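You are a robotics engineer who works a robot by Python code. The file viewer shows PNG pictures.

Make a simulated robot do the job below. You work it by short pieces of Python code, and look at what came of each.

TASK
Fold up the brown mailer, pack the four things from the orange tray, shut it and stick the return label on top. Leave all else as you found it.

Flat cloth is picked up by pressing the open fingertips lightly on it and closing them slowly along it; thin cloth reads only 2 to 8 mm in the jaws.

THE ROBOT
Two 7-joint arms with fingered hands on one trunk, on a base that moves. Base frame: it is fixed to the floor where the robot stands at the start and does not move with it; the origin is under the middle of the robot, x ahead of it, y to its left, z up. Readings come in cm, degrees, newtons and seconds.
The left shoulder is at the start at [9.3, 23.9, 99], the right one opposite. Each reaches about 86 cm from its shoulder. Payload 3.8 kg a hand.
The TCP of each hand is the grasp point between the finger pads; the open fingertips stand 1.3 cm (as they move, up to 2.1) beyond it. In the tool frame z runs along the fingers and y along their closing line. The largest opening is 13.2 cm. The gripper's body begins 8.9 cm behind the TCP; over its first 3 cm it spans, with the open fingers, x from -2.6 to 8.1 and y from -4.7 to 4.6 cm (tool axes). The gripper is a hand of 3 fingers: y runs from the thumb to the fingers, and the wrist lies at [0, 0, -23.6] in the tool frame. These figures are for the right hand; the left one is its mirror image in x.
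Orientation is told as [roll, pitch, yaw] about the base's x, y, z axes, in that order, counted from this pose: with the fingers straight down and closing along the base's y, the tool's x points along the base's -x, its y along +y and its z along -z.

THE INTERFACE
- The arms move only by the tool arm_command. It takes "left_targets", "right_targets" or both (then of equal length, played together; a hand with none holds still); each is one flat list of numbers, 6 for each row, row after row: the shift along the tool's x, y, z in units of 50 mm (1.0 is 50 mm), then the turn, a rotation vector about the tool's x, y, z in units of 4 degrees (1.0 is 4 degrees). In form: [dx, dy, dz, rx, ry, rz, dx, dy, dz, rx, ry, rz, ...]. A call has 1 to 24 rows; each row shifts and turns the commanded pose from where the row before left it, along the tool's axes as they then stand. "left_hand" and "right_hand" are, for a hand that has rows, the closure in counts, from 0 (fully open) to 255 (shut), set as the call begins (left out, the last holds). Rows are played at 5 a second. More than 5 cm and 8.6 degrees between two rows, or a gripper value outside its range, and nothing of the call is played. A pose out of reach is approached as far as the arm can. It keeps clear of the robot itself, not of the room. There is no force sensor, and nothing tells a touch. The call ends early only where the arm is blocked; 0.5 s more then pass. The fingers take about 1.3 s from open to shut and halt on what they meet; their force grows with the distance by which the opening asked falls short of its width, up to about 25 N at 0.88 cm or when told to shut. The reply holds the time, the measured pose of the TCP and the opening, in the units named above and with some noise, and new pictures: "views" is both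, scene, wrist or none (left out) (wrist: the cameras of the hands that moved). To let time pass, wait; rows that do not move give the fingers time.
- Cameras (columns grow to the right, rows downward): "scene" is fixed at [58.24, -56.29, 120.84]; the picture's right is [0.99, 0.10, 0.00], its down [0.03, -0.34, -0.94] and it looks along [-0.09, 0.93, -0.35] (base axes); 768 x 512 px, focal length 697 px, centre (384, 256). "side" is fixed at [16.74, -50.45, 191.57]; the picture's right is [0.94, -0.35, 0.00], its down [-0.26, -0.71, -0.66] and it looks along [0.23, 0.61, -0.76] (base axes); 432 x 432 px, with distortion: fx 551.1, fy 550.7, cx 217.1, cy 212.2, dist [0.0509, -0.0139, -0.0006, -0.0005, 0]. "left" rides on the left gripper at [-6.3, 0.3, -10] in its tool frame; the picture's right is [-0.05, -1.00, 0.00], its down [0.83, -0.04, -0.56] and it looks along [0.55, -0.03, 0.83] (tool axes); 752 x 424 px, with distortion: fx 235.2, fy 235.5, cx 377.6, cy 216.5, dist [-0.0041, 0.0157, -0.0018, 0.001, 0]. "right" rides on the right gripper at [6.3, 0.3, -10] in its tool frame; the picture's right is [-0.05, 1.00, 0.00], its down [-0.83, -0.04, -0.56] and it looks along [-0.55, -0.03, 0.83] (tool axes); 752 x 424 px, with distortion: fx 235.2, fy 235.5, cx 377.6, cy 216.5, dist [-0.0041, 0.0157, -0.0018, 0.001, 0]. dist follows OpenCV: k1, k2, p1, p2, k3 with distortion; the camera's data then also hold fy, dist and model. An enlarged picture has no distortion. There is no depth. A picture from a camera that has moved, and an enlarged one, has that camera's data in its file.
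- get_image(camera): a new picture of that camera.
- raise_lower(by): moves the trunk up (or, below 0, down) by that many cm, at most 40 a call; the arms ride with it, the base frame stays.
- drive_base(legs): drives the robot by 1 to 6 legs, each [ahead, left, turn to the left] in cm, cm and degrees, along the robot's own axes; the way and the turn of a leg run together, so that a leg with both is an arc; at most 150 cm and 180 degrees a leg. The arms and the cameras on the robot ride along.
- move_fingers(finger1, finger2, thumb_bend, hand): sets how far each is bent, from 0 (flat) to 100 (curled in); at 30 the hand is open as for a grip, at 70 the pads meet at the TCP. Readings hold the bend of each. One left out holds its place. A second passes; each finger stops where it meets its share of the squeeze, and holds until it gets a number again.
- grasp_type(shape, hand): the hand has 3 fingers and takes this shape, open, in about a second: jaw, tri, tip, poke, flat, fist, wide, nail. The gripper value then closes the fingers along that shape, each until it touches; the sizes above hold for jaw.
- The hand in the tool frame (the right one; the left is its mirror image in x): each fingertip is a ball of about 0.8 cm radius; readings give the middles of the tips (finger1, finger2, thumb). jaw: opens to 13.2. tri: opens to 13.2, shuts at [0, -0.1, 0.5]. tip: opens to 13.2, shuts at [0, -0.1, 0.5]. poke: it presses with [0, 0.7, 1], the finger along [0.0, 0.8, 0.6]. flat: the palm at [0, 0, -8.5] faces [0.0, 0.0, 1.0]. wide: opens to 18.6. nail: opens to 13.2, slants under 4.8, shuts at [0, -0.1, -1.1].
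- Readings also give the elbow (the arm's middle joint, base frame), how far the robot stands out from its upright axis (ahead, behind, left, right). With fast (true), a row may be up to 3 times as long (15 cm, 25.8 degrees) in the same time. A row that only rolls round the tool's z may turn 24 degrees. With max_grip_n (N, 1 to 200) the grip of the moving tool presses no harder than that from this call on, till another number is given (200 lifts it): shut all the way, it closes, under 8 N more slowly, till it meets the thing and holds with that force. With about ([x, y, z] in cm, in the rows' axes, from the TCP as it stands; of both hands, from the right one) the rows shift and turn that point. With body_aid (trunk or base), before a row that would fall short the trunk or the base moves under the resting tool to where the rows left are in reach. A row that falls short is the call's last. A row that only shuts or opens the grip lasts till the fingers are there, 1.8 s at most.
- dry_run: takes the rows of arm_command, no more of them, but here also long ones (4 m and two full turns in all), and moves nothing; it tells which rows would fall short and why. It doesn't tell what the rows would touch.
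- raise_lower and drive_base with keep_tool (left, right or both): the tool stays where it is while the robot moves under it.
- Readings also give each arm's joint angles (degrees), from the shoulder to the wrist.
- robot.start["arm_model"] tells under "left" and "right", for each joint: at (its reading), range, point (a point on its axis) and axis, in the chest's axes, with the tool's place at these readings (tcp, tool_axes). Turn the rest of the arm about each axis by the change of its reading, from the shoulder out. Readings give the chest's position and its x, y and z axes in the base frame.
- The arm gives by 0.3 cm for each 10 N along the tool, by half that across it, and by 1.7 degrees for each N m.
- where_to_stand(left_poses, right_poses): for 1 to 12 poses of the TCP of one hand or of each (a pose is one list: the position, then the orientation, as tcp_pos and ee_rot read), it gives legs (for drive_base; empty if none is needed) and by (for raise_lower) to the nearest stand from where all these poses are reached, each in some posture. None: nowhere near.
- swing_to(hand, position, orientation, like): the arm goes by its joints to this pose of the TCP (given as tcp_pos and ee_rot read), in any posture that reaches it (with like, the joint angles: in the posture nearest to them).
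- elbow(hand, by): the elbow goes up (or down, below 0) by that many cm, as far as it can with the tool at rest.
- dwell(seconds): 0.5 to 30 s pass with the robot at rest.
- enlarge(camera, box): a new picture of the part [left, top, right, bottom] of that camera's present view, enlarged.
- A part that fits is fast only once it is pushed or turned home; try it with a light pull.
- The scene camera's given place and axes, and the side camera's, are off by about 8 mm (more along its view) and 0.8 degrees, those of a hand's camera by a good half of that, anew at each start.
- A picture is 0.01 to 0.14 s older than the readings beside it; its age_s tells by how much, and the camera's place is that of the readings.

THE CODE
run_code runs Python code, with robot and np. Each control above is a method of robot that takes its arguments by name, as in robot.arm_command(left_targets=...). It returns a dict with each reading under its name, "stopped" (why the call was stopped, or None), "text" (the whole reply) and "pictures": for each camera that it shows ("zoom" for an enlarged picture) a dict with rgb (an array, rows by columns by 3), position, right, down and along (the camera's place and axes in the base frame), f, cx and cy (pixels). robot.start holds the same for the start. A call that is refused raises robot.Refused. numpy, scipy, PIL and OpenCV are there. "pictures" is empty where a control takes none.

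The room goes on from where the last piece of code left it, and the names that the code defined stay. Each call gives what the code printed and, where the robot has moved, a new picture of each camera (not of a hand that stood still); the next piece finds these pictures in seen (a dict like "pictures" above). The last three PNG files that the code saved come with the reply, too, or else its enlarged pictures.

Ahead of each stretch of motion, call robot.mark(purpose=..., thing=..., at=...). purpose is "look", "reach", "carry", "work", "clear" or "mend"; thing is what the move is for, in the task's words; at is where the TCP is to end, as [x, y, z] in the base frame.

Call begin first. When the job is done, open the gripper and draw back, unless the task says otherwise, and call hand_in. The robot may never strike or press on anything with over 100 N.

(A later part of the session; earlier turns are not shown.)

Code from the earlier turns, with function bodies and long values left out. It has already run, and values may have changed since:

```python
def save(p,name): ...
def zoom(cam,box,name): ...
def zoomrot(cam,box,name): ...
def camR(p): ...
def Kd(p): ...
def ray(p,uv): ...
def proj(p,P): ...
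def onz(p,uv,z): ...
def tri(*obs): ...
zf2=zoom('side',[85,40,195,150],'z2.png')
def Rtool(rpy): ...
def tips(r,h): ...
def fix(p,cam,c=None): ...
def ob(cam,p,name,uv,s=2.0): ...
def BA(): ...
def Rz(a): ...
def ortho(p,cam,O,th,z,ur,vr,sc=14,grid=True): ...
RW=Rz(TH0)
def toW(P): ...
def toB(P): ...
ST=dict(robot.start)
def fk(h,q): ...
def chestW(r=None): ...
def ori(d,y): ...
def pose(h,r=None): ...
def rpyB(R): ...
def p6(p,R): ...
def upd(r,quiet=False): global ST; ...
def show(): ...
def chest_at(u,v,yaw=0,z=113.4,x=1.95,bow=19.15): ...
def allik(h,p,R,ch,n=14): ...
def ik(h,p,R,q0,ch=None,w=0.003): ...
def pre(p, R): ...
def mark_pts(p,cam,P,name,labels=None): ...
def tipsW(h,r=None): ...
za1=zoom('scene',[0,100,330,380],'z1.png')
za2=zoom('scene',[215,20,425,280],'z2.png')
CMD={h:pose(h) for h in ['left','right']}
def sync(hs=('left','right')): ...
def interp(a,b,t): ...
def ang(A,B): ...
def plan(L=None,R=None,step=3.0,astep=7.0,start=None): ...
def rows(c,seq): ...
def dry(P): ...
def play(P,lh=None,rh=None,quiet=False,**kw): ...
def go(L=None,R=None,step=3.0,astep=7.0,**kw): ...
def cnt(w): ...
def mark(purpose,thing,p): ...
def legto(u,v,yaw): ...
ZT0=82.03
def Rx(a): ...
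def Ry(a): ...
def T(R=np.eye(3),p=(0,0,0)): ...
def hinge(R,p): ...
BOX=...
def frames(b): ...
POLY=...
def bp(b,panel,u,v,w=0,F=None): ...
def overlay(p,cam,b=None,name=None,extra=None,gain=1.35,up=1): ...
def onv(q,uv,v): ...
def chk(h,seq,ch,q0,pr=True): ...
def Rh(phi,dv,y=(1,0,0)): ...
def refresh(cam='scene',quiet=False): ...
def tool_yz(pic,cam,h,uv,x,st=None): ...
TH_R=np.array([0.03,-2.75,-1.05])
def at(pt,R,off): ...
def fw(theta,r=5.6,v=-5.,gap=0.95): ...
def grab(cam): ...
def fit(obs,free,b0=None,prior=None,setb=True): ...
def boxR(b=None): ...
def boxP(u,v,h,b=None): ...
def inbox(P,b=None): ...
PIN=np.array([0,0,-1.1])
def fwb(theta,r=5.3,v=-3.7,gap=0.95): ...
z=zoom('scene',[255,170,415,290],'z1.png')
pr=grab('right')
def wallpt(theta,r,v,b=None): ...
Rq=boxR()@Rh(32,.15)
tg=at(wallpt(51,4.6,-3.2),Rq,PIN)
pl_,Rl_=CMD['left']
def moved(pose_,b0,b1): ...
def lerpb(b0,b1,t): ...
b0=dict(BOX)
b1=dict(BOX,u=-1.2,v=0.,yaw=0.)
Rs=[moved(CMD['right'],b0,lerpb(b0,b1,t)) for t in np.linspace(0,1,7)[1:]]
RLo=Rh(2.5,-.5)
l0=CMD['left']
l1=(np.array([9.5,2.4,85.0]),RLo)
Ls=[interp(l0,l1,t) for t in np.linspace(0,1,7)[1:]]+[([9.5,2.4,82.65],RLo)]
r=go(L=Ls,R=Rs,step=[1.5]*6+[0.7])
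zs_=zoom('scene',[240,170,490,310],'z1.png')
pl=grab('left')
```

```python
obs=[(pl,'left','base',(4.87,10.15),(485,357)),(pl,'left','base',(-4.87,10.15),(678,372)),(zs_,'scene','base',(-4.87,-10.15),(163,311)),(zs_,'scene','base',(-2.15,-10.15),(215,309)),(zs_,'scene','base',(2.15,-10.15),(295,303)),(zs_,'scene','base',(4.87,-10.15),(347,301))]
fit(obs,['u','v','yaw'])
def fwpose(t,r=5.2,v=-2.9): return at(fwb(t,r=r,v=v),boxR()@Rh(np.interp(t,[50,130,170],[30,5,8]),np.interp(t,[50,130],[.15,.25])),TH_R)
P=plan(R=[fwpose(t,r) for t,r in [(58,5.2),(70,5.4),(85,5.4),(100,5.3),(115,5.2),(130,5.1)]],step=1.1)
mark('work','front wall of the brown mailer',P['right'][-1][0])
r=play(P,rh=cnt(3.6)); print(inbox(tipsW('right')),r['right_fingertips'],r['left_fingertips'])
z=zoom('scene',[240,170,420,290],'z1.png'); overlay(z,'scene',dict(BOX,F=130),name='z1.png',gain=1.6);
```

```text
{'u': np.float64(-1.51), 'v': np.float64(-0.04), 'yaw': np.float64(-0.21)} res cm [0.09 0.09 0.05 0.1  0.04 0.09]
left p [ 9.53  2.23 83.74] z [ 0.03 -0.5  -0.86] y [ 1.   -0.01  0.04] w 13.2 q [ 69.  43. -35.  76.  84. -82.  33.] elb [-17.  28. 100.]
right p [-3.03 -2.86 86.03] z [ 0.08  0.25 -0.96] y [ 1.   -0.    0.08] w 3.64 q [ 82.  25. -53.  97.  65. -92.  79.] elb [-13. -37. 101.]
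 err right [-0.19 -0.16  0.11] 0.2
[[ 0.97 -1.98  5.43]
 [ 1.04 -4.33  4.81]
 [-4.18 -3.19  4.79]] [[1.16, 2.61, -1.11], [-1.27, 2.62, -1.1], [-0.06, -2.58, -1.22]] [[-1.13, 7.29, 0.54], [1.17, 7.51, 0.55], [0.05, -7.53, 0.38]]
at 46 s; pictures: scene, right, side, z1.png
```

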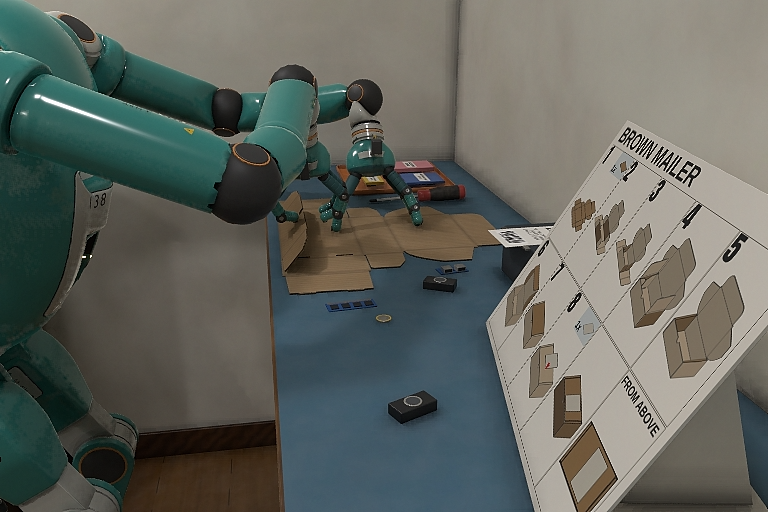

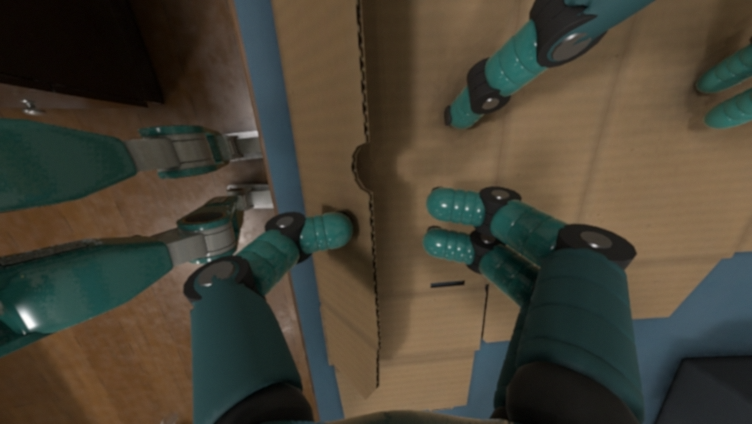

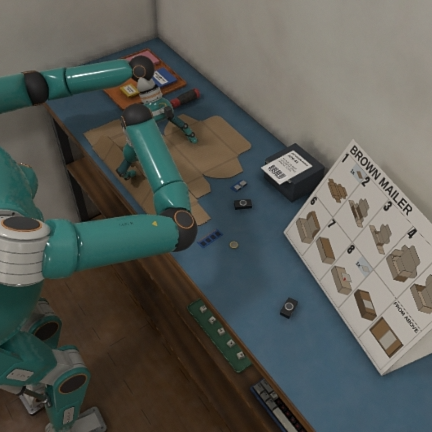

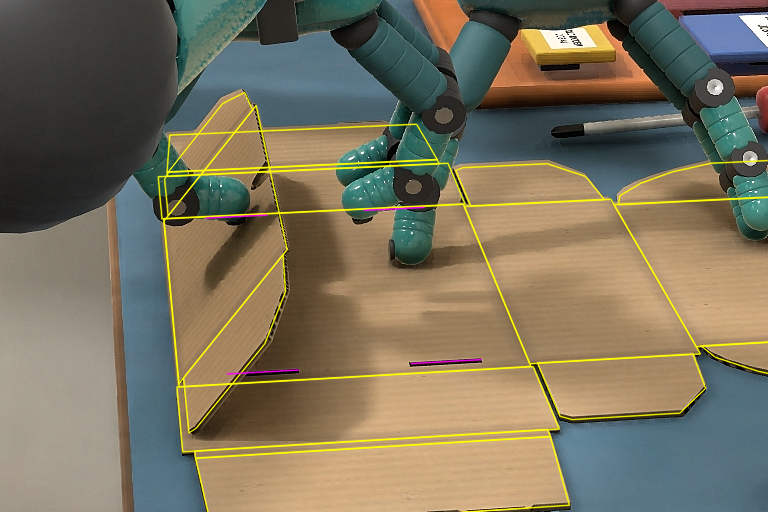

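```python
P=plan(R=[fwpose(t,r) for t,r in [(143,5.1),(155,5.1),(164,5.1),(171,5.1)]],step=1.1)
mark('work','front wall of the brown mailer',P['right'][-1][0])
r=play(P); print(inbox(tipsW('right')),r['right_fingertips'])
z=zoom('scene',[240,170,420,290],'z1.png'); overlay(z,'scene',dict(BOX,F=171),name='z2.png',gain=1.6);
```

```text
left p [ 9.25  2.31 83.81] z [ 0.03 -0.5  -0.87] y [ 1.   -0.01  0.04] w 13.06 q [ 69.  43. -35.  75.  84. -82.  33.] elb [-17.  28. 100.]
right p [-1.65 -2.74 84.81] z [ 0.12  0.26 -0.96] y [0.99 0.   0.12] w 4.08 q [ 82.  25. -54.  94.  63. -89.  76.] elb [-13. -37. 101.]
 err right [-1.19 -0.03  1.53] 1.2
[[ 2.28 -1.85  4.31]
 [ 2.39 -4.19  3.68]
 [-3.3  -3.16  3.77]] [[1.16, 2.61, -1.11], [-1.27, 2.62, -1.1], [-0.03, -3.0, -1.58]]
at 48 s; pictures: scene, right, side, z1.png, z2.png
```

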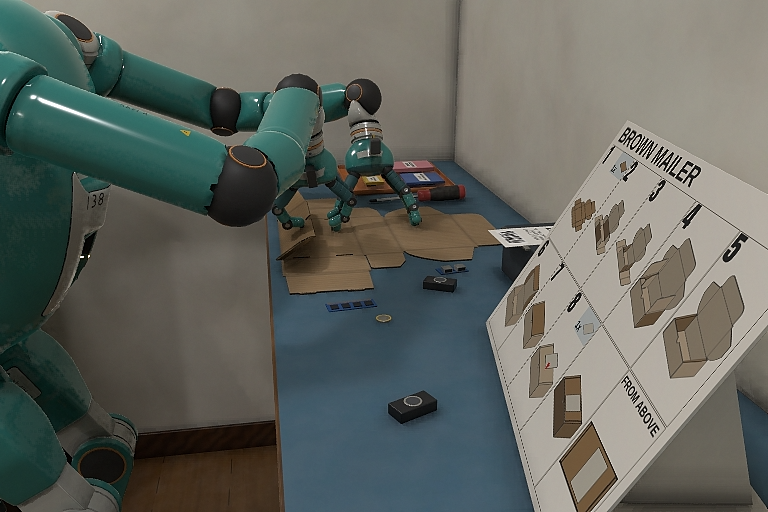

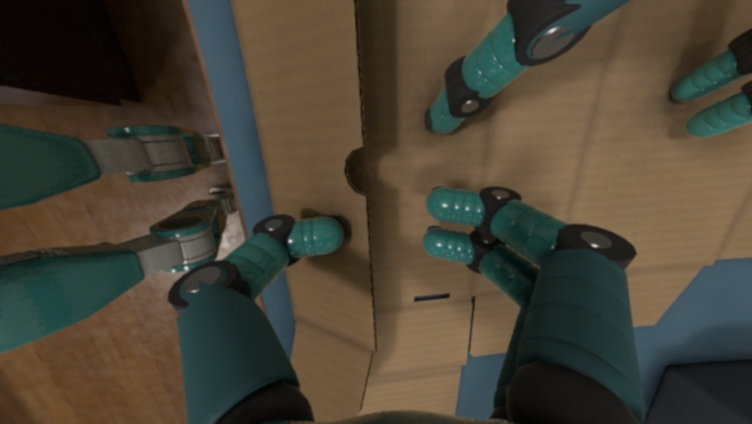

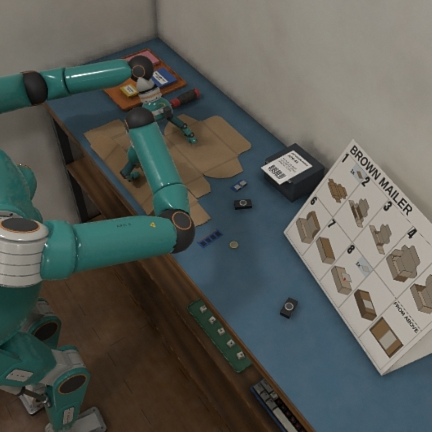

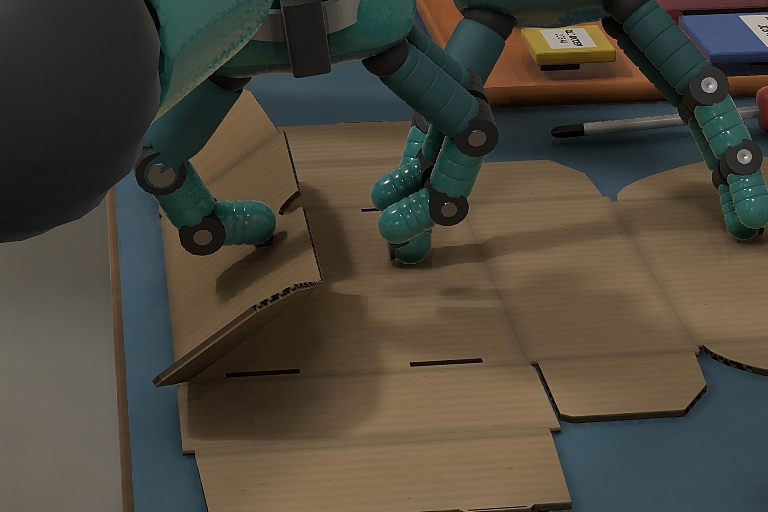

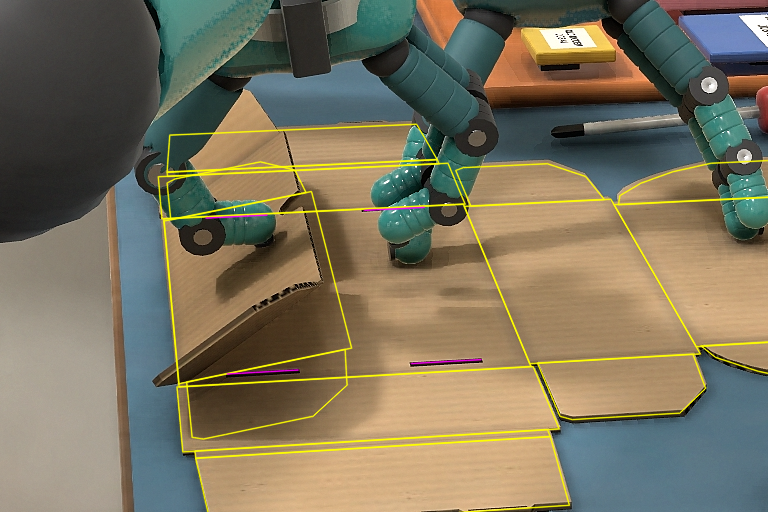

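```python
z140=z
P=plan(R=[fwpose(t,r) for t,r in [(140,5.1),(125,5.1),(110,5.1),(95,5.1),(80,5.1),(65,5.1),(52,5.1)]],step=1.5)
mark('work','front wall of the brown mailer',P['right'][-1][0])
r=play(P); print(inbox(tipsW('right')),r['right_fingertips'])
z=zoom('scene',[240,170,420,290],'z1.png'); overlay(z,'scene',dict(BOX,F=70),name='z2.png',gain=1.6);
fit([(z140,'scene','F',(-13.35,-10.5,0),(321,281)),(z140,'scene','F',(-13.35,10.5,0),(285,131))],['F'],b0=dict(BOX,F=140),setb=False);
```

```text
left p [ 9.45  2.22 83.84] z [ 0.03 -0.5  -0.86] y [ 1.   -0.01  0.04] w 13.17 q [ 69.  43. -35.  76.  84. -82.  33.] elb [-17.  28. 100.]
right p [-9.24 -2.96 86.26] z [ 0.49  0.15 -0.86] y [ 0.87 -0.01  0.49] w 3.57 q [  84.   22.  -68.  121.   39. -103.  102.] elb [-13. -35. 101.]
 err right [-0.04 -0.17  0.21] 0.3
[[ -6.07  -1.98   6.47]
 [ -5.89  -4.38   6.14]
 [-10.63  -3.08   3.64]] [[1.16, 2.61, -1.11], [-1.27, 2.62, -1.1], [0.01, -2.75, -1.05]]
{'F': np.float64(145.36)} res cm [0.04 0.09]
at 50 s; pictures: scene, right, side, z1.png, z2.png
```

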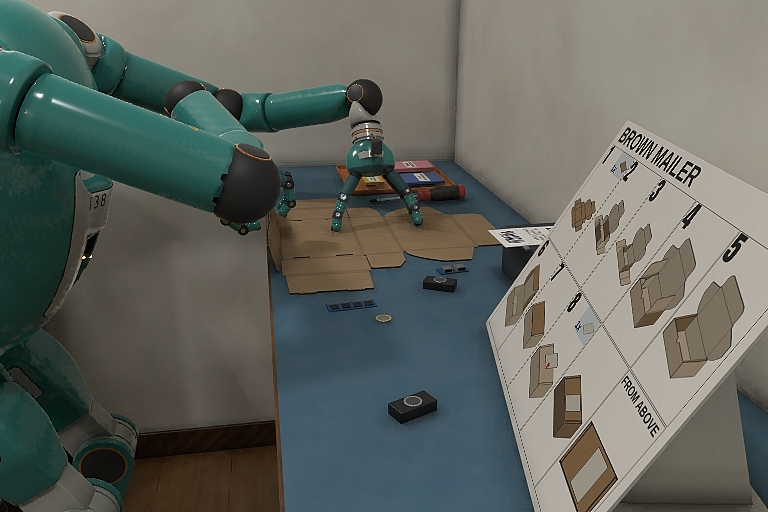

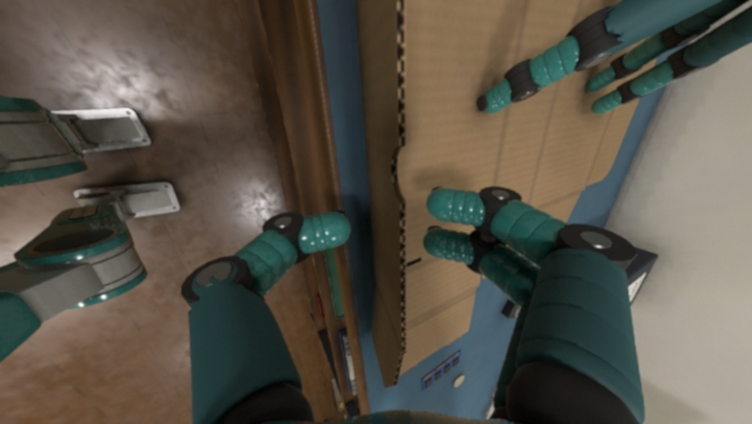

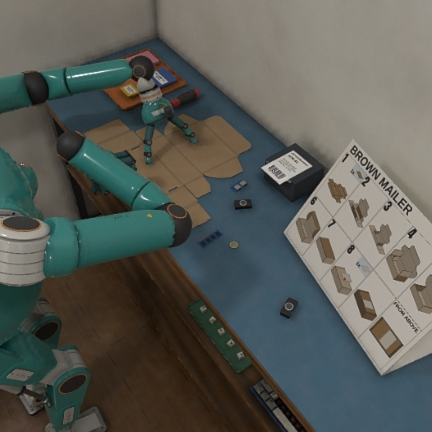

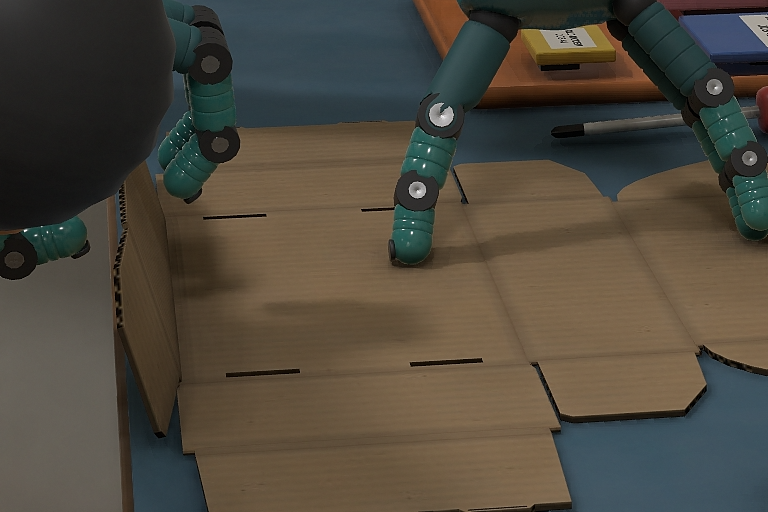

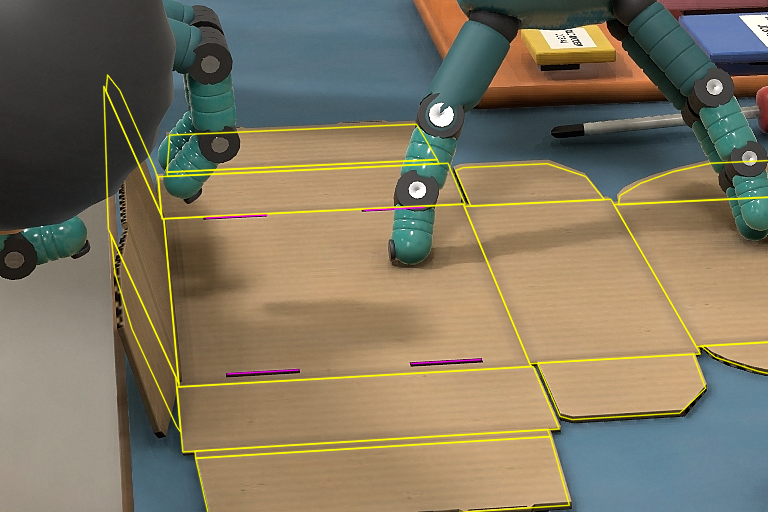

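```python
pr=grab('right')
fit([(z,'scene','F',(-13.35,-10.5,0),(122,228)),(pr,'right','F',(-13.35,1.05,0),(400,146)),(pr,'right','F',(-13.35,-1.05,0),(403,200)),(z,'scene','eFR',(-11.4,-16.7,0),(120,326)),(z,'scene','eFR',(-7.4,-16.7,0),(158,432))],['F','eFR'])
BOX['eFL']=BOX['eFR']
overlay(z,'scene',name='z1.png',gain=1.6); overlay(pr,'right',name='z2.png')
zsd=zoom('side',[70,90,270,250],'z3.png'); overlay(zsd,'side',name='z3.png',up=1.5);
```

```text
{'F': np.float64(74.5), 'eFR': np.float64(-6.82)} res cm [0.17 0.05 0.1  0.19 0.03]
at 50 s; pictures: z1.png, z2.png, z3.png
```

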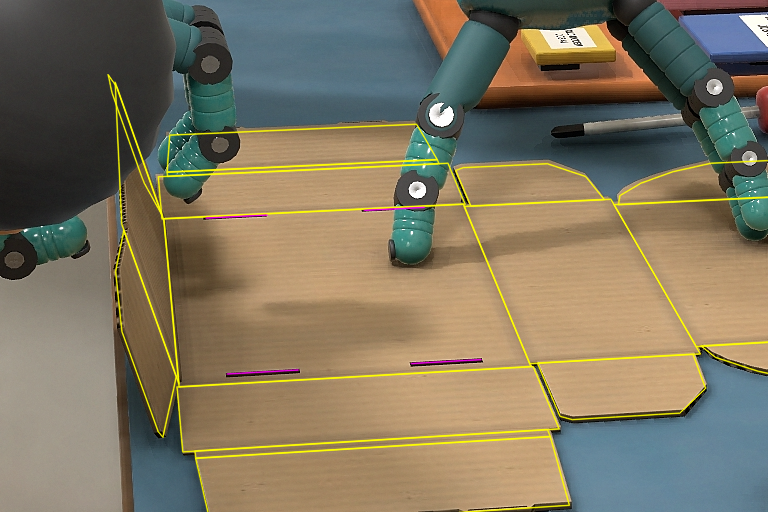

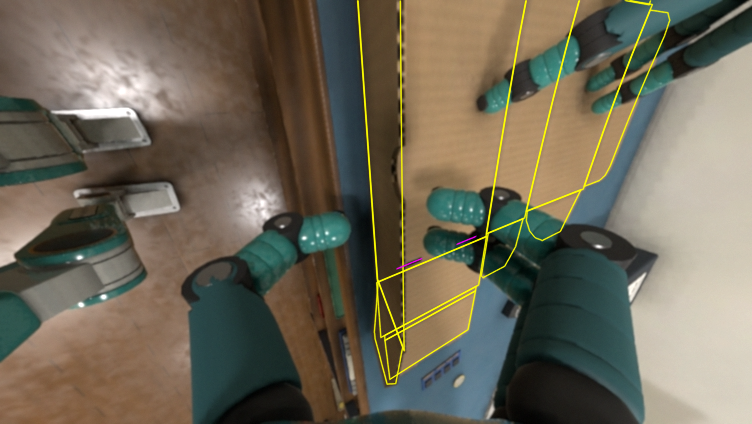

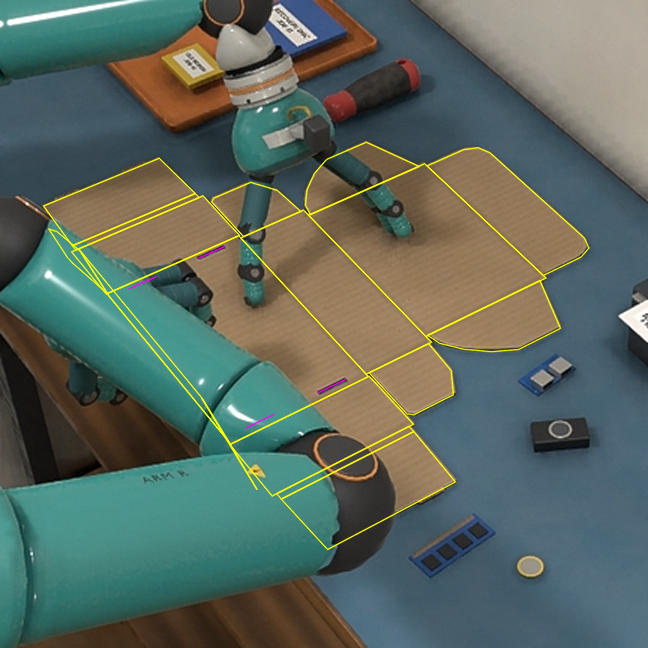

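```python
st1={'right_tcp_pos':[37.96,-9.01,98.07],'right_ee_rot':[20.5,21.7,-90.0],'left_tcp_pos':[45.97,9.94,98.02],'left_ee_rot':[6.0,-45.0,-90.5]}
def tool_on(pic,cam,h,uv,ax,val,st=None):
    p,R=pose(h,st); o,d=ray(fix(pic,cam),uv); o=R.T@(toW(o)-p); d=R.T@(d@RW); return o+d*(val-o[ax])/d[ax]
print('block R',[tool_on(za1,'scene','right',uv,1,0.9,st1) for uv in [(28,255),(80,217),(92,322),(133,290)]])
print('cam R',[tool_on(za1,'scene','right',uv,1,1.3,st1) for uv in [(200,66),(232,64),(245,118),(215,128)]])
print('block L',[tool_on(zf2,'side','left',uv,1,-0.9,robot.start) for uv in [(67,105),(90,103),(74,165),(97,160)]])
print('cam L',[tool_on(zf2,'side','left',uv,1,-1,robot.start) for uv in [(270,63),(295,85),(283,118),(255,110)]])
print('open thumb',[tool_on(za2,'scene','left',uv,0,x,st1) for uv,x in [((328,307),0),((268,367),-1.3),((242,422),-1.1),((237,467),0)]])
print('open finger',[tool_on(za2,'scene','left',uv,0,x,st1) for uv,x in [((433,283),-1.2),((489,340),-2.4),((515,395),-2.2),((524,441),-1.2)]])
print('wrist',[tool_on(za2,'scene','left',uv,0,0,st1) for uv in [(300,262),(465,255),(330,190),(436,185),(319,95),(446,90),(385,22)]])
zz=zoom('side',[95,60,185,150],'z1.png'); zz=zoom('scene',[320,70,440,240],'z2.png')
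```

```text
block R [array([ -5.71,   0.9 , -14.1 ]), array([ -3.02,   0.9 , -13.45]), array([ -5.71,   0.9 , -11.07]), array([ -3.46,   0.9 , -10.43])]
cam R [array([  6.43,   1.3 , -13.24]), array([  8.16,   1.3 , -12.19]), array([  6.73,   1.3 , -10.47]), array([  4.85,   1.3 , -11.32])]
block L [array([  4. ,  -0.9, -14.4]), array([  2.82,  -0.9 , -14.25]), array([  4.18,  -0.9 , -10.74]), array([  2.94,  -0.9 , -10.76])]
cam L [array([ -6.86,  -1.  , -14.55]), array([ -8.11,  -1.  , -12.92]), array([ -7.3 ,  -1.  , -11.04]), array([ -5.81,  -1.  , -11.89])]
open thumb [array([-0.  , -2.97, -8.8 ]), array([-1.3 , -5.76, -4.59]), array([-1.1 , -7.03, -1.58]), array([ 0.  , -7.47,  0.41])]
open finger [array([-1.2 ,  2.86, -9.09]), array([-2.4 ,  5.81, -4.68]), array([-2.2 ,  7.  , -1.55]), array([-1.2 ,  7.31,  0.54])]
wrist [array([  0.  ,  -4.58, -11.81]), array([  0.  ,   4.5 , -11.53]), array([ -0.  ,  -3.02, -16.49]), array([  0.  ,   2.97, -16.31]), array([  0.  ,  -3.8 , -23.32]), array([  0.  ,   3.64, -23.  ]), array([ -0.  ,   0.06, -28.49])]
at 50 s; pictures: z1.png, z2.png
```

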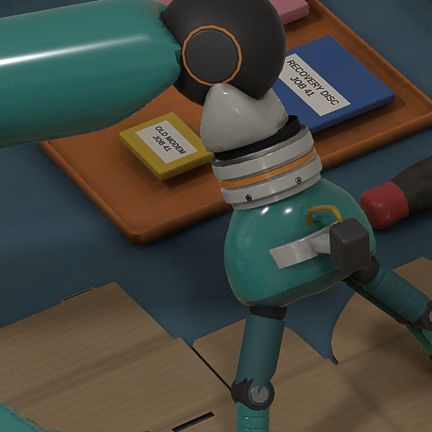

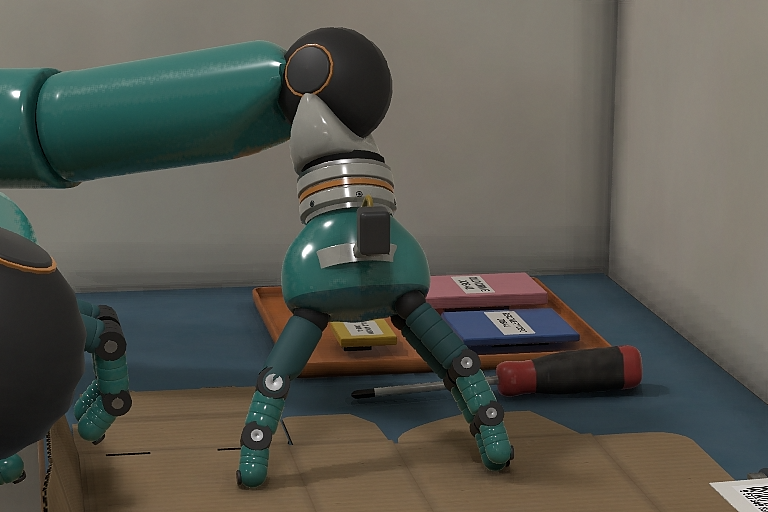

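```python
def fjoints(shape,w):
    ty=w/2+0.8
    if shape=='nail' and w<4.8:
        f=(2.6-ty); return np.array([[3,-9],[5.75-.45*f,-5.1+.35*f],[4.6-1.0*f,-1.9+.15*f],[ty,-1.1]])
    K=np.array([0.8,1.45,4.6,7.4,10.1])
    J=np.array([[[4.1,-3.95],[2.4,-1.0],[.8,.45]],[[4.3,-4.0],[2.95,-1.0],[1.45,.55]],[[5.3,-4.35],[5.2,-1.4],[4.6,.55]],[[5.8,-4.65],[7.0,-1.55],[7.4,.5]],WIDEJ])
    return np.vstack([[3,-9],[[np.interp(ty,K,J[:,i,k]) for k in (0,1)] for i in range(3)]])
WIDEJ=[[7.1,-5.9],[9.15,-3.2],[10.1,-1.3]]
def hand_spheres(h,p,R,shape='jaw',w=13.2):
    S=[];J=fjoints(shape,w)
    for nm,x,sg,k in (('f1',1.2,1,1),('f2',-1.2,1,1),('th',0,-1,1.1)):
        rad=[1.15*k,1.2*k,1.1*k,.8]
        for i in range(3):
            for t in (0,.33,.66):
                q=J[i]+(J[i+1]-J[i])*t; S.append((x,sg*q[0],q[1],rad[i] if t==0 else [1.05*k,.95*k,.83][i],nm+'_'+'pmd'[i]))
        S.append((x,sg*J[3,0],J[3,1],.8,nm+'_tip'))
    for y in (-2.2,0,2.2):
        for z in (-11.4,-13): S.append((0,y*(1 if z>-12 else .8),z,2.55,'palm'))
    for z,r_ in ((-16,3.2),(-19,3.2),(-23.6,4.3)): S.append((0,0,z,r_,'wrist'))
    for x,z,r_ in ((3.6,-11.6,.9),(5,-11.8,.9),(6.5,-11.2,1.3),(7.1,-12.8,1.35)): S.append((x,.3,z,r_,'cam'))
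    for z in (-11.6,-13.3): S.append((-4.2,0,z,1.25,'blk'))
    C=np.array([s[:3] for s in S],float)
    if h=='left': C[:,0]*=-1
    return C@R.T+p,np.array([s[3] for s in S]),[s[4] for s in S]
def polydist(Q,pl):
    pl=np.array(pl,float); A=pl;B=np.roll(pl,-1,0);E=B-A
    D=Q[:,None,:2]-A[None]; t=np.clip((D*E).sum(-1)/(E*E).sum(-1),0,1); d=np.linalg.norm(D-t[...,None]*E,axis=-1).min(1)
    cr=E[None,:,0]*D[...,1]-E[None,:,1]*D[...,0]; ins=(cr>=0).all(1)|(cr<=0).all(1)
    return np.hypot(np.where(ins,0,d),Q[:,2])-0.14
CLUT={'screwdr':([(11,21,82.4),(16,21.4,82.7),(21,21.7,83.3),(24,22,83.6),(27,22.2,83.6),(30,22.4,83.6)],[.4,.4,1.3,1.6,1.7,1.6]),'block':([(12.8,-25,82.7),(15,-26,82.7)],[1.6,1.6]),'pcb':([(16,-19.5,82.4),(19,-19.5,82.4)],[1.2,1.2]),'ram':([(-2,-30.7,81.2),(0,-30.5,81.2),(3,-30.2,81.2)],[1.4]*3)}
def clear(h,ps,shape,w,b=None,thr=0.6,other=None):
    C,r_,N=hand_spheres(h,ps[0],ps[1],shape,w); F=frames(b or BOX); out={}
    def add(k,d):
        i=np.argmin(d)
        if d[i]<thr: out[k]=(N[i],round(float(d[i]),2))
    for k,pl in POLY.items():
        Q=(C-F[k][:3,3])@F[k][:3,:3]; add(k,polydist(Q,pl)-r_)
    add('table',np.hypot(np.maximum(-10.35-C[:,0],0),np.maximum(C[:,2]-ZT0,0))-r_+np.minimum(C[:,2]-ZT0,0)*(C[:,0]>-10.35))
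    add('tray',np.linalg.norm(np.maximum(np.c_[7.3-C[:,0],27-C[:,1],C[:,2]-84.1],0),axis=1)-r_)
    for k,(P,rr) in CLUT.items(): add(k,(np.linalg.norm(C[:,None]-np.array(P)[None],axis=-1)-np.array(rr)).min(1)-r_)
    if other is not None:
        C2,r2,N2=hand_spheres(*other); d=(np.linalg.norm(C[:,None]-C2[None],axis=-1)-r2).min(1)-r_; i=np.argmin(d)
        if d[i]<3: out['other']=(N[i],round(float(d[i]),2))
    return out
TH_W=np.array([0,-10.1,-1.3])
def poker(slope,off,roll):
    # left hand; the direction 'off' degrees from the tool axis towards the thumb points along -v, sloping down
    R=ori([np.sin(np.radians(off)),-np.cos(np.radians(off)),0],[1,0,0])
    return Rx(slope)@Ry(-roll)@R
def pitched(b,a):
    c=dict(b,pitch=a); p0=bp(b,'base',32.4,0,0); p1=bp(c,'base',32.4,0,0)
    for k,i in (('u',0),('v',1),('z',2)): c[k]+=p0[i]-p1[i]
    return c
b14=pitched(BOX,14)
Rg=boxR()@Rh(20,.42); g0=at(wallpt(74.5,4.7,-2.8),Rg,PIN); g1=moved(g0,BOX,b14)
chk('right',[g0,g1],None,ST['right_joint angles']); print(clear('right',g0,'nail',3.6))
for slope,off,roll in [(22,38,12),(20,38,20),(25,38,10)]:
    Rk=poker(slope,off,roll); ps=at(boxP(12.0,9.0,1.1),Rk,TH_W); print(slope,off,roll,Rk[:,2],Rk[:,1]); print(clear('left',ps,'wide',18.6,b14,thr=1.0)); chk('left',[ps],None,ST['left_joint angles'])
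```

```text
r [ 75.  31. -60. 123.  45. -84.  92.] 0.0 [-15. -41.  99.] [-16. -12. 106.]
   r [ 85.  30. -46. 112.  73. -92.  88.] 0.0 [-12. -39. 104.] [ -9. -12. 117.]
{}
22 38 12 [ 0.6  -0.78 -0.18] [0.77 0.51 0.38]
{'eBL': ('th_p', -0.47), 'iL': ('wrist', 0.93), 'table': ('th_tip', 0.45)}
   l [ 48.  34.   4.  64. 103. -57.  -9.] 0.0 [-25.  28.  90.] [ 5. 31. 91.]
20 38 20 [ 0.58 -0.81 -0.07] [0.74 0.49 0.46]
{'eBL': ('th_p', -0.25), 'iL': ('wrist', 0.92), 'table': ('th_tip', 0.45)}
   l [ 49.  31.   8.  60. 107. -62. -21.] 0.0 [-24.  27.  90.] [ 5. 32. 90.]
25 38 10 [ 0.61 -0.76 -0.24] [0.78 0.5  0.38]
{'eBL': ('th_p', -0.82), 'table': ('th_tip', 0.45)}
   l [ 47.  36.   1.  67. 100. -55.  -4.] 0.0 [-25.  29.  91.] [ 5. 31. 92.]
at 50 s; pictures: none, as the robot has not moved
```

```python
def sweep(h,seq,shape,w,b=None,thr=0.4,every=1,other=None):
    for i,ps in enumerate(seq):
        if i%every==0 or i==len(seq)-1:
            c=clear(h,ps,shape,w[i] if hasattr(w,'__len__') else w,b[i] if isinstance(b,list) else b,thr,other[i] if isinstance(other,list) else other)
            if c: print('  ',h,i,c)
Rk=poker(27,35,12); print(Rk[:,2],Rk[:,1])
pre_L=at(boxP(12.0,18.6,3.0),Rk,TH_W); ins_L=at(boxP(12.0,9.0,1.1),Rk,TH_W)
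print(pre_L[0],ins_L[0]); chk('left',[pre_L,ins_L],None,ST['left_joint angles'])
mid=(np.array([12,9,92.]),interp(CMD['left'],pre_L,0.3)[1])
P=plan(L=[(CMD['left'][0]+[0,0.5,3.5],None),mid],R=[interp(CMD['right'],g0,.5),g0],step=2.5,astep=6)
mark('reach','front wall of the brown mailer',g0[0])
play(P,rh=cnt(1.6),quiet=True)
upd(robot.arm_command(right_targets=[0]*6,right_hand=255),True)
r=upd(robot.grasp_type(shape='wide',hand='left')); print(r['left_fingertips'],r['right_fingertips'],inbox(tipsW('right')))
pl=grab('left'); save(pl,'z1.png')
```

```text
[ 0.56 -0.78 -0.27] [0.8  0.43 0.41]
[19.39 21.87 89.  ] [19.35 12.27 87.1 ]
   l [ 54.  44.   3.  50. 107. -69. -15.] 0.0 [-23.  32.  96.] [ 6. 40. 95.]
   l [ 50.  37.  -1.  64. 101. -58.  -6.] 0.0 [-24.  29.  92.] [ 6. 31. 93.]
left p [11.96  8.82 92.15] z [ 0.22 -0.64 -0.74] y [0.98 0.11 0.19] w 18.47 q [ 64.  54. -23.  81.  92. -78.  29.] elb [-20.  34. 102.]
right p [-9.14 -2.29 85.88] z [ 0.32  0.42 -0.85] y [ 0.94 -0.01  0.35] w 0.0 q [ 76.  32. -61. 123.  45. -84.  93.] elb [-15. -41.  99.]
[[-1.19, 10.09, -1.22], [1.2, 10.04, -1.21], [0.03, -10.08, -1.48]] [[1.21, 0.64, -1.15], [-1.2, 0.62, -1.08], [-0.09, -0.91, -1.3]] [[-7.56 -1.66  5.38]
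 [-7.21 -3.82  4.36]
 [-8.87 -2.9   4.45]]
at 55 s; pictures: scene, right, left, side, z1.png
```

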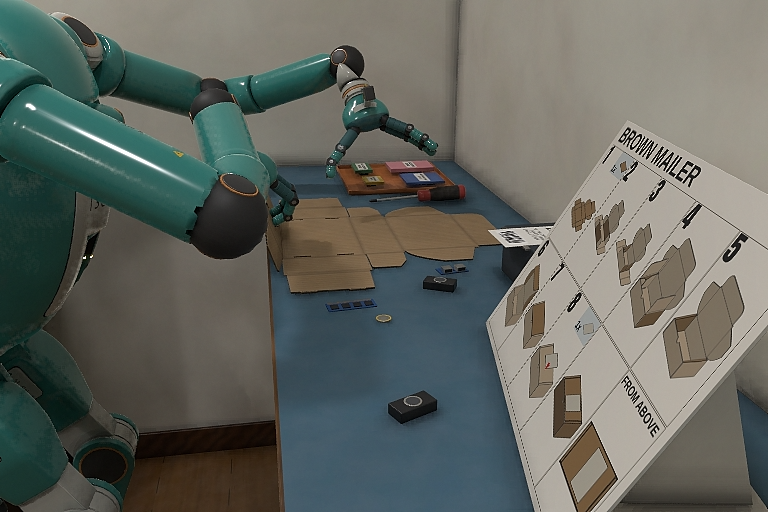

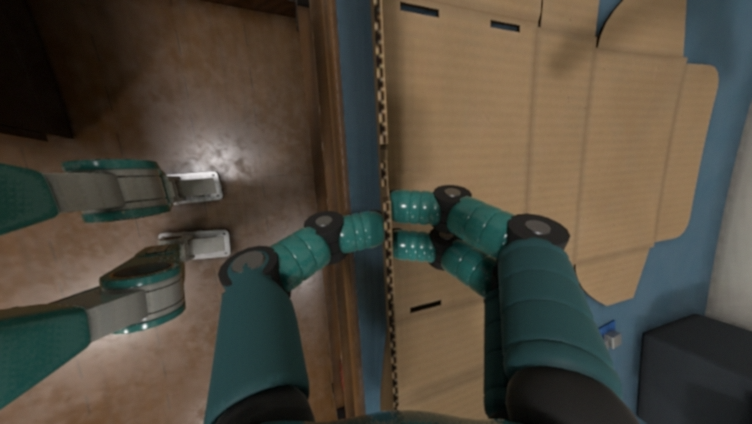

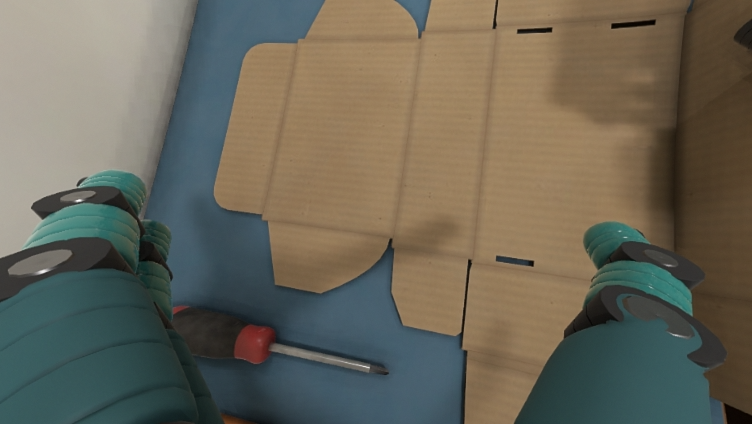

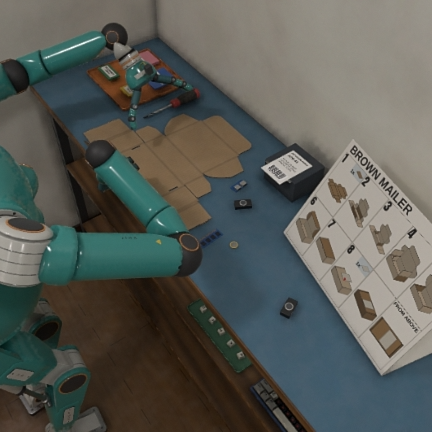

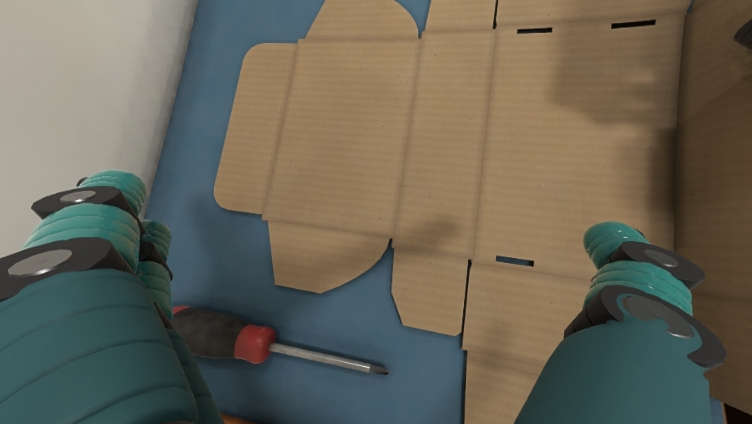

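```python
TH_W=np.array([0.03,-10.08,-1.48])
z=zoom('scene',[310,70,460,190],'z1.png')
print('wide thumb',[tool_on(z,'scene','left',uv,0,x) for uv,x in []])
pre_L=at(boxP(12.0,19.0,3.0),Rk,TH_W); ins_L=at(boxP(12.0,9.0,1.1),Rk,TH_W)
g0=CMD['right']; bs=[pitched(BOX,a) for a in (0,4,9,14)]
Lw=[(np.array([16,18,93.]),interp(CMD['left'],pre_L,.55)[1]),(pre_L[0]+[0,0,2],interp(CMD['left'],pre_L,.9)[1]),pre_L,pre_L]
P=plan(L=Lw,R=[moved(g0,BOX,b) for b in bs],step=2.2,astep=6)
sweep('left',P['left'],'wide',18.5,bs[-1],thr=1.0)
r=dry(P)
if 'fall short' not in r['text']:
    mark('reach','back wall of the brown mailer',pre_L[0])
    r=play(P); print(inbox(tipsW('left')))
    z=zoom('scene',[240,130,510,310],'z1.png'); overlay(z,'scene',b14,name='z1.png'); pl=grab('left'); overlay(pl,'left',b14,name='z2.png');
```

```text
wide thumb []
   left 0 {'base': ('th_tip', 0.62), 'oL': ('th_tip', 0.72)}
   left 1 {'base': ('th_tip', 0.92), 'oL': ('th_tip', 0.66)}
   left 2 {'oL': ('th_tip', 0.73)}
   left 3 {'oL': ('th_tip', 0.82)}
   left 4 {'eBL': ('th_tip', 0.97), 'oL': ('th_tip', 0.94)}
   left 5 {'eBL': ('th_tip', 0.4), 'oL': ('th_tip', 0.94)}
   left 6 {'eBL': ('th_tip', 0.69)}
every row is in reach
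left fingertips at the last pose, as now bent (base frame): [[56.7, 93.3, 94.7], [57.0, 94.5, 92.6], [43.2, 81.5, 85.4]]
right fingertips at the last pose, as now bent (base frame): [[31.8, 57.2, 97.0], [32.5, 55.1, 96.0], [30.7, 55.7, 96.5]]
left p [19.52 22.03 89.13] z [ 0.55 -0.79 -0.27] y [0.81 0.43 0.41] w 18.47 q [ 55.  45.   0.  48. 110. -69. -16.] elb [-22.  32.  97.]
right p [-7.04 -2.37 95.48] z [ 0.1   0.42 -0.9 ] y [ 0.99 -0.    0.11] w 0.0 q [ 86.  31. -47. 112.  73. -90.  88.] elb [-12. -39. 104.]
 err left [ 0.06 -0.08  0.16] 0.6
 err right [ 0.03 -0.02  0.14] 0.3
[[28.16 26.9  12.45]
 [28.74 28.03 10.44]
 [11.79 19.06  3.24]]
at 58 s; pictures: scene, right, left, side, z1.png, z2.png
```

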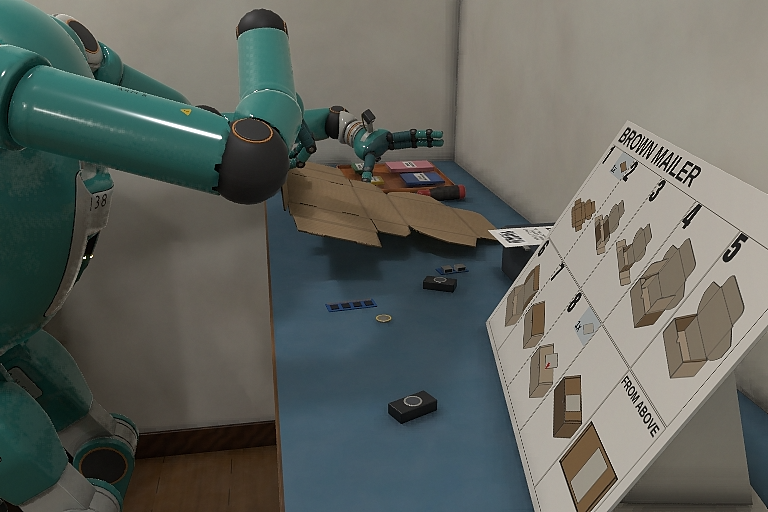

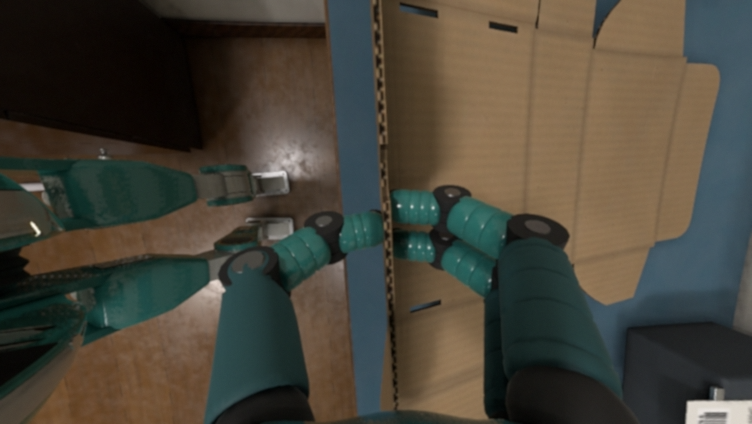

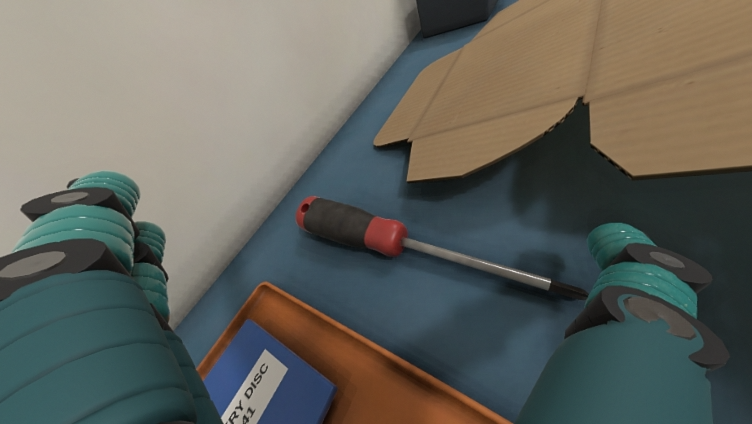

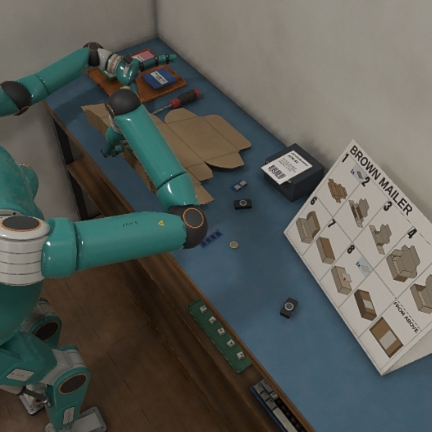

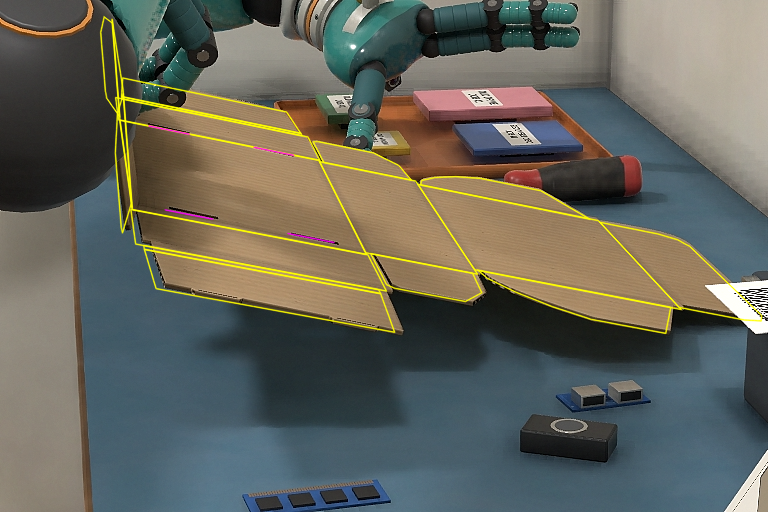

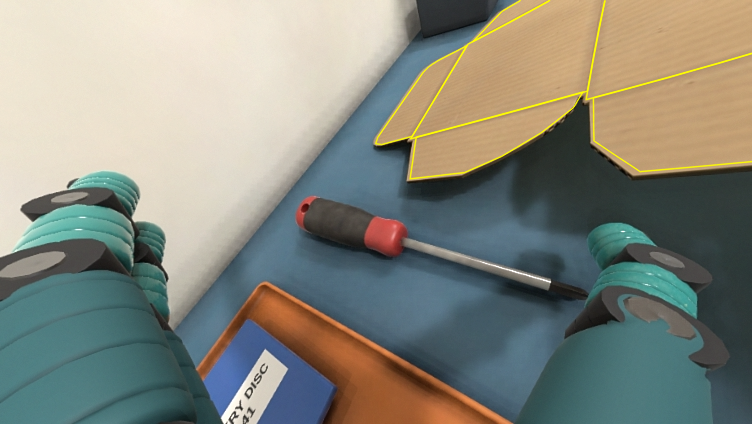

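```python
ins_L=at(boxP(12.1,8.7,0.95),Rk,TH_W)
g_low=(g0[0]+[0.2,0,3.0],g0[1])
P=plan(L=[at(boxP(12.1,14,1.6),Rk,TH_W),ins_L,None],R=[None,None,g_low],step=[1.6,1.4,1.3])
sweep('left',P['left'][:8],'wide',18.5,b14,thr=0.3)
mark('reach','back wall of the brown mailer',ins_L[0])
r=play(P); print(inbox(tipsW('left')))
z=zoom('scene',[240,130,510,310],'z1.png'); overlay(z,'scene',name='z1.png'); pl=grab('left'); overlay(pl,'left',name='z2.png');
```

```text
left 4 {'eBL': ('th_m', -0.06)}
   left 5 {'eBL': ('th_p', -0.2)}
   left 6 {'eBL': ('th_p', -0.68)}
   left 7 {'eBL': ('th_p', -0.65), 'table': ('th_tip', 0.28)}
left p [19.39 11.59 87.15] z [ 0.56 -0.79 -0.27] y [0.81 0.43 0.41] w 18.47 q [ 51.  39.  -6.  64. 104. -56.  -7.] elb [-24.  30.  93.]
right p [-9.21 -2.5  88.82] z [ 0.31  0.42 -0.85] y [ 0.94 -0.01  0.34] w 0.0 q [ 78.  32. -58. 124.  50. -86.  94.] elb [-14. -41. 101.]
 err left [-0.13 -0.23  0.23] 0.4
 err right [-0.28 -0.15  0.05] 0.2
[[28.04 16.48 10.48]
 [28.62 17.61  8.47]
 [11.79  8.63  1.24]]
at 62 s; pictures: scene, right, left, side, z1.png, z2.png
```

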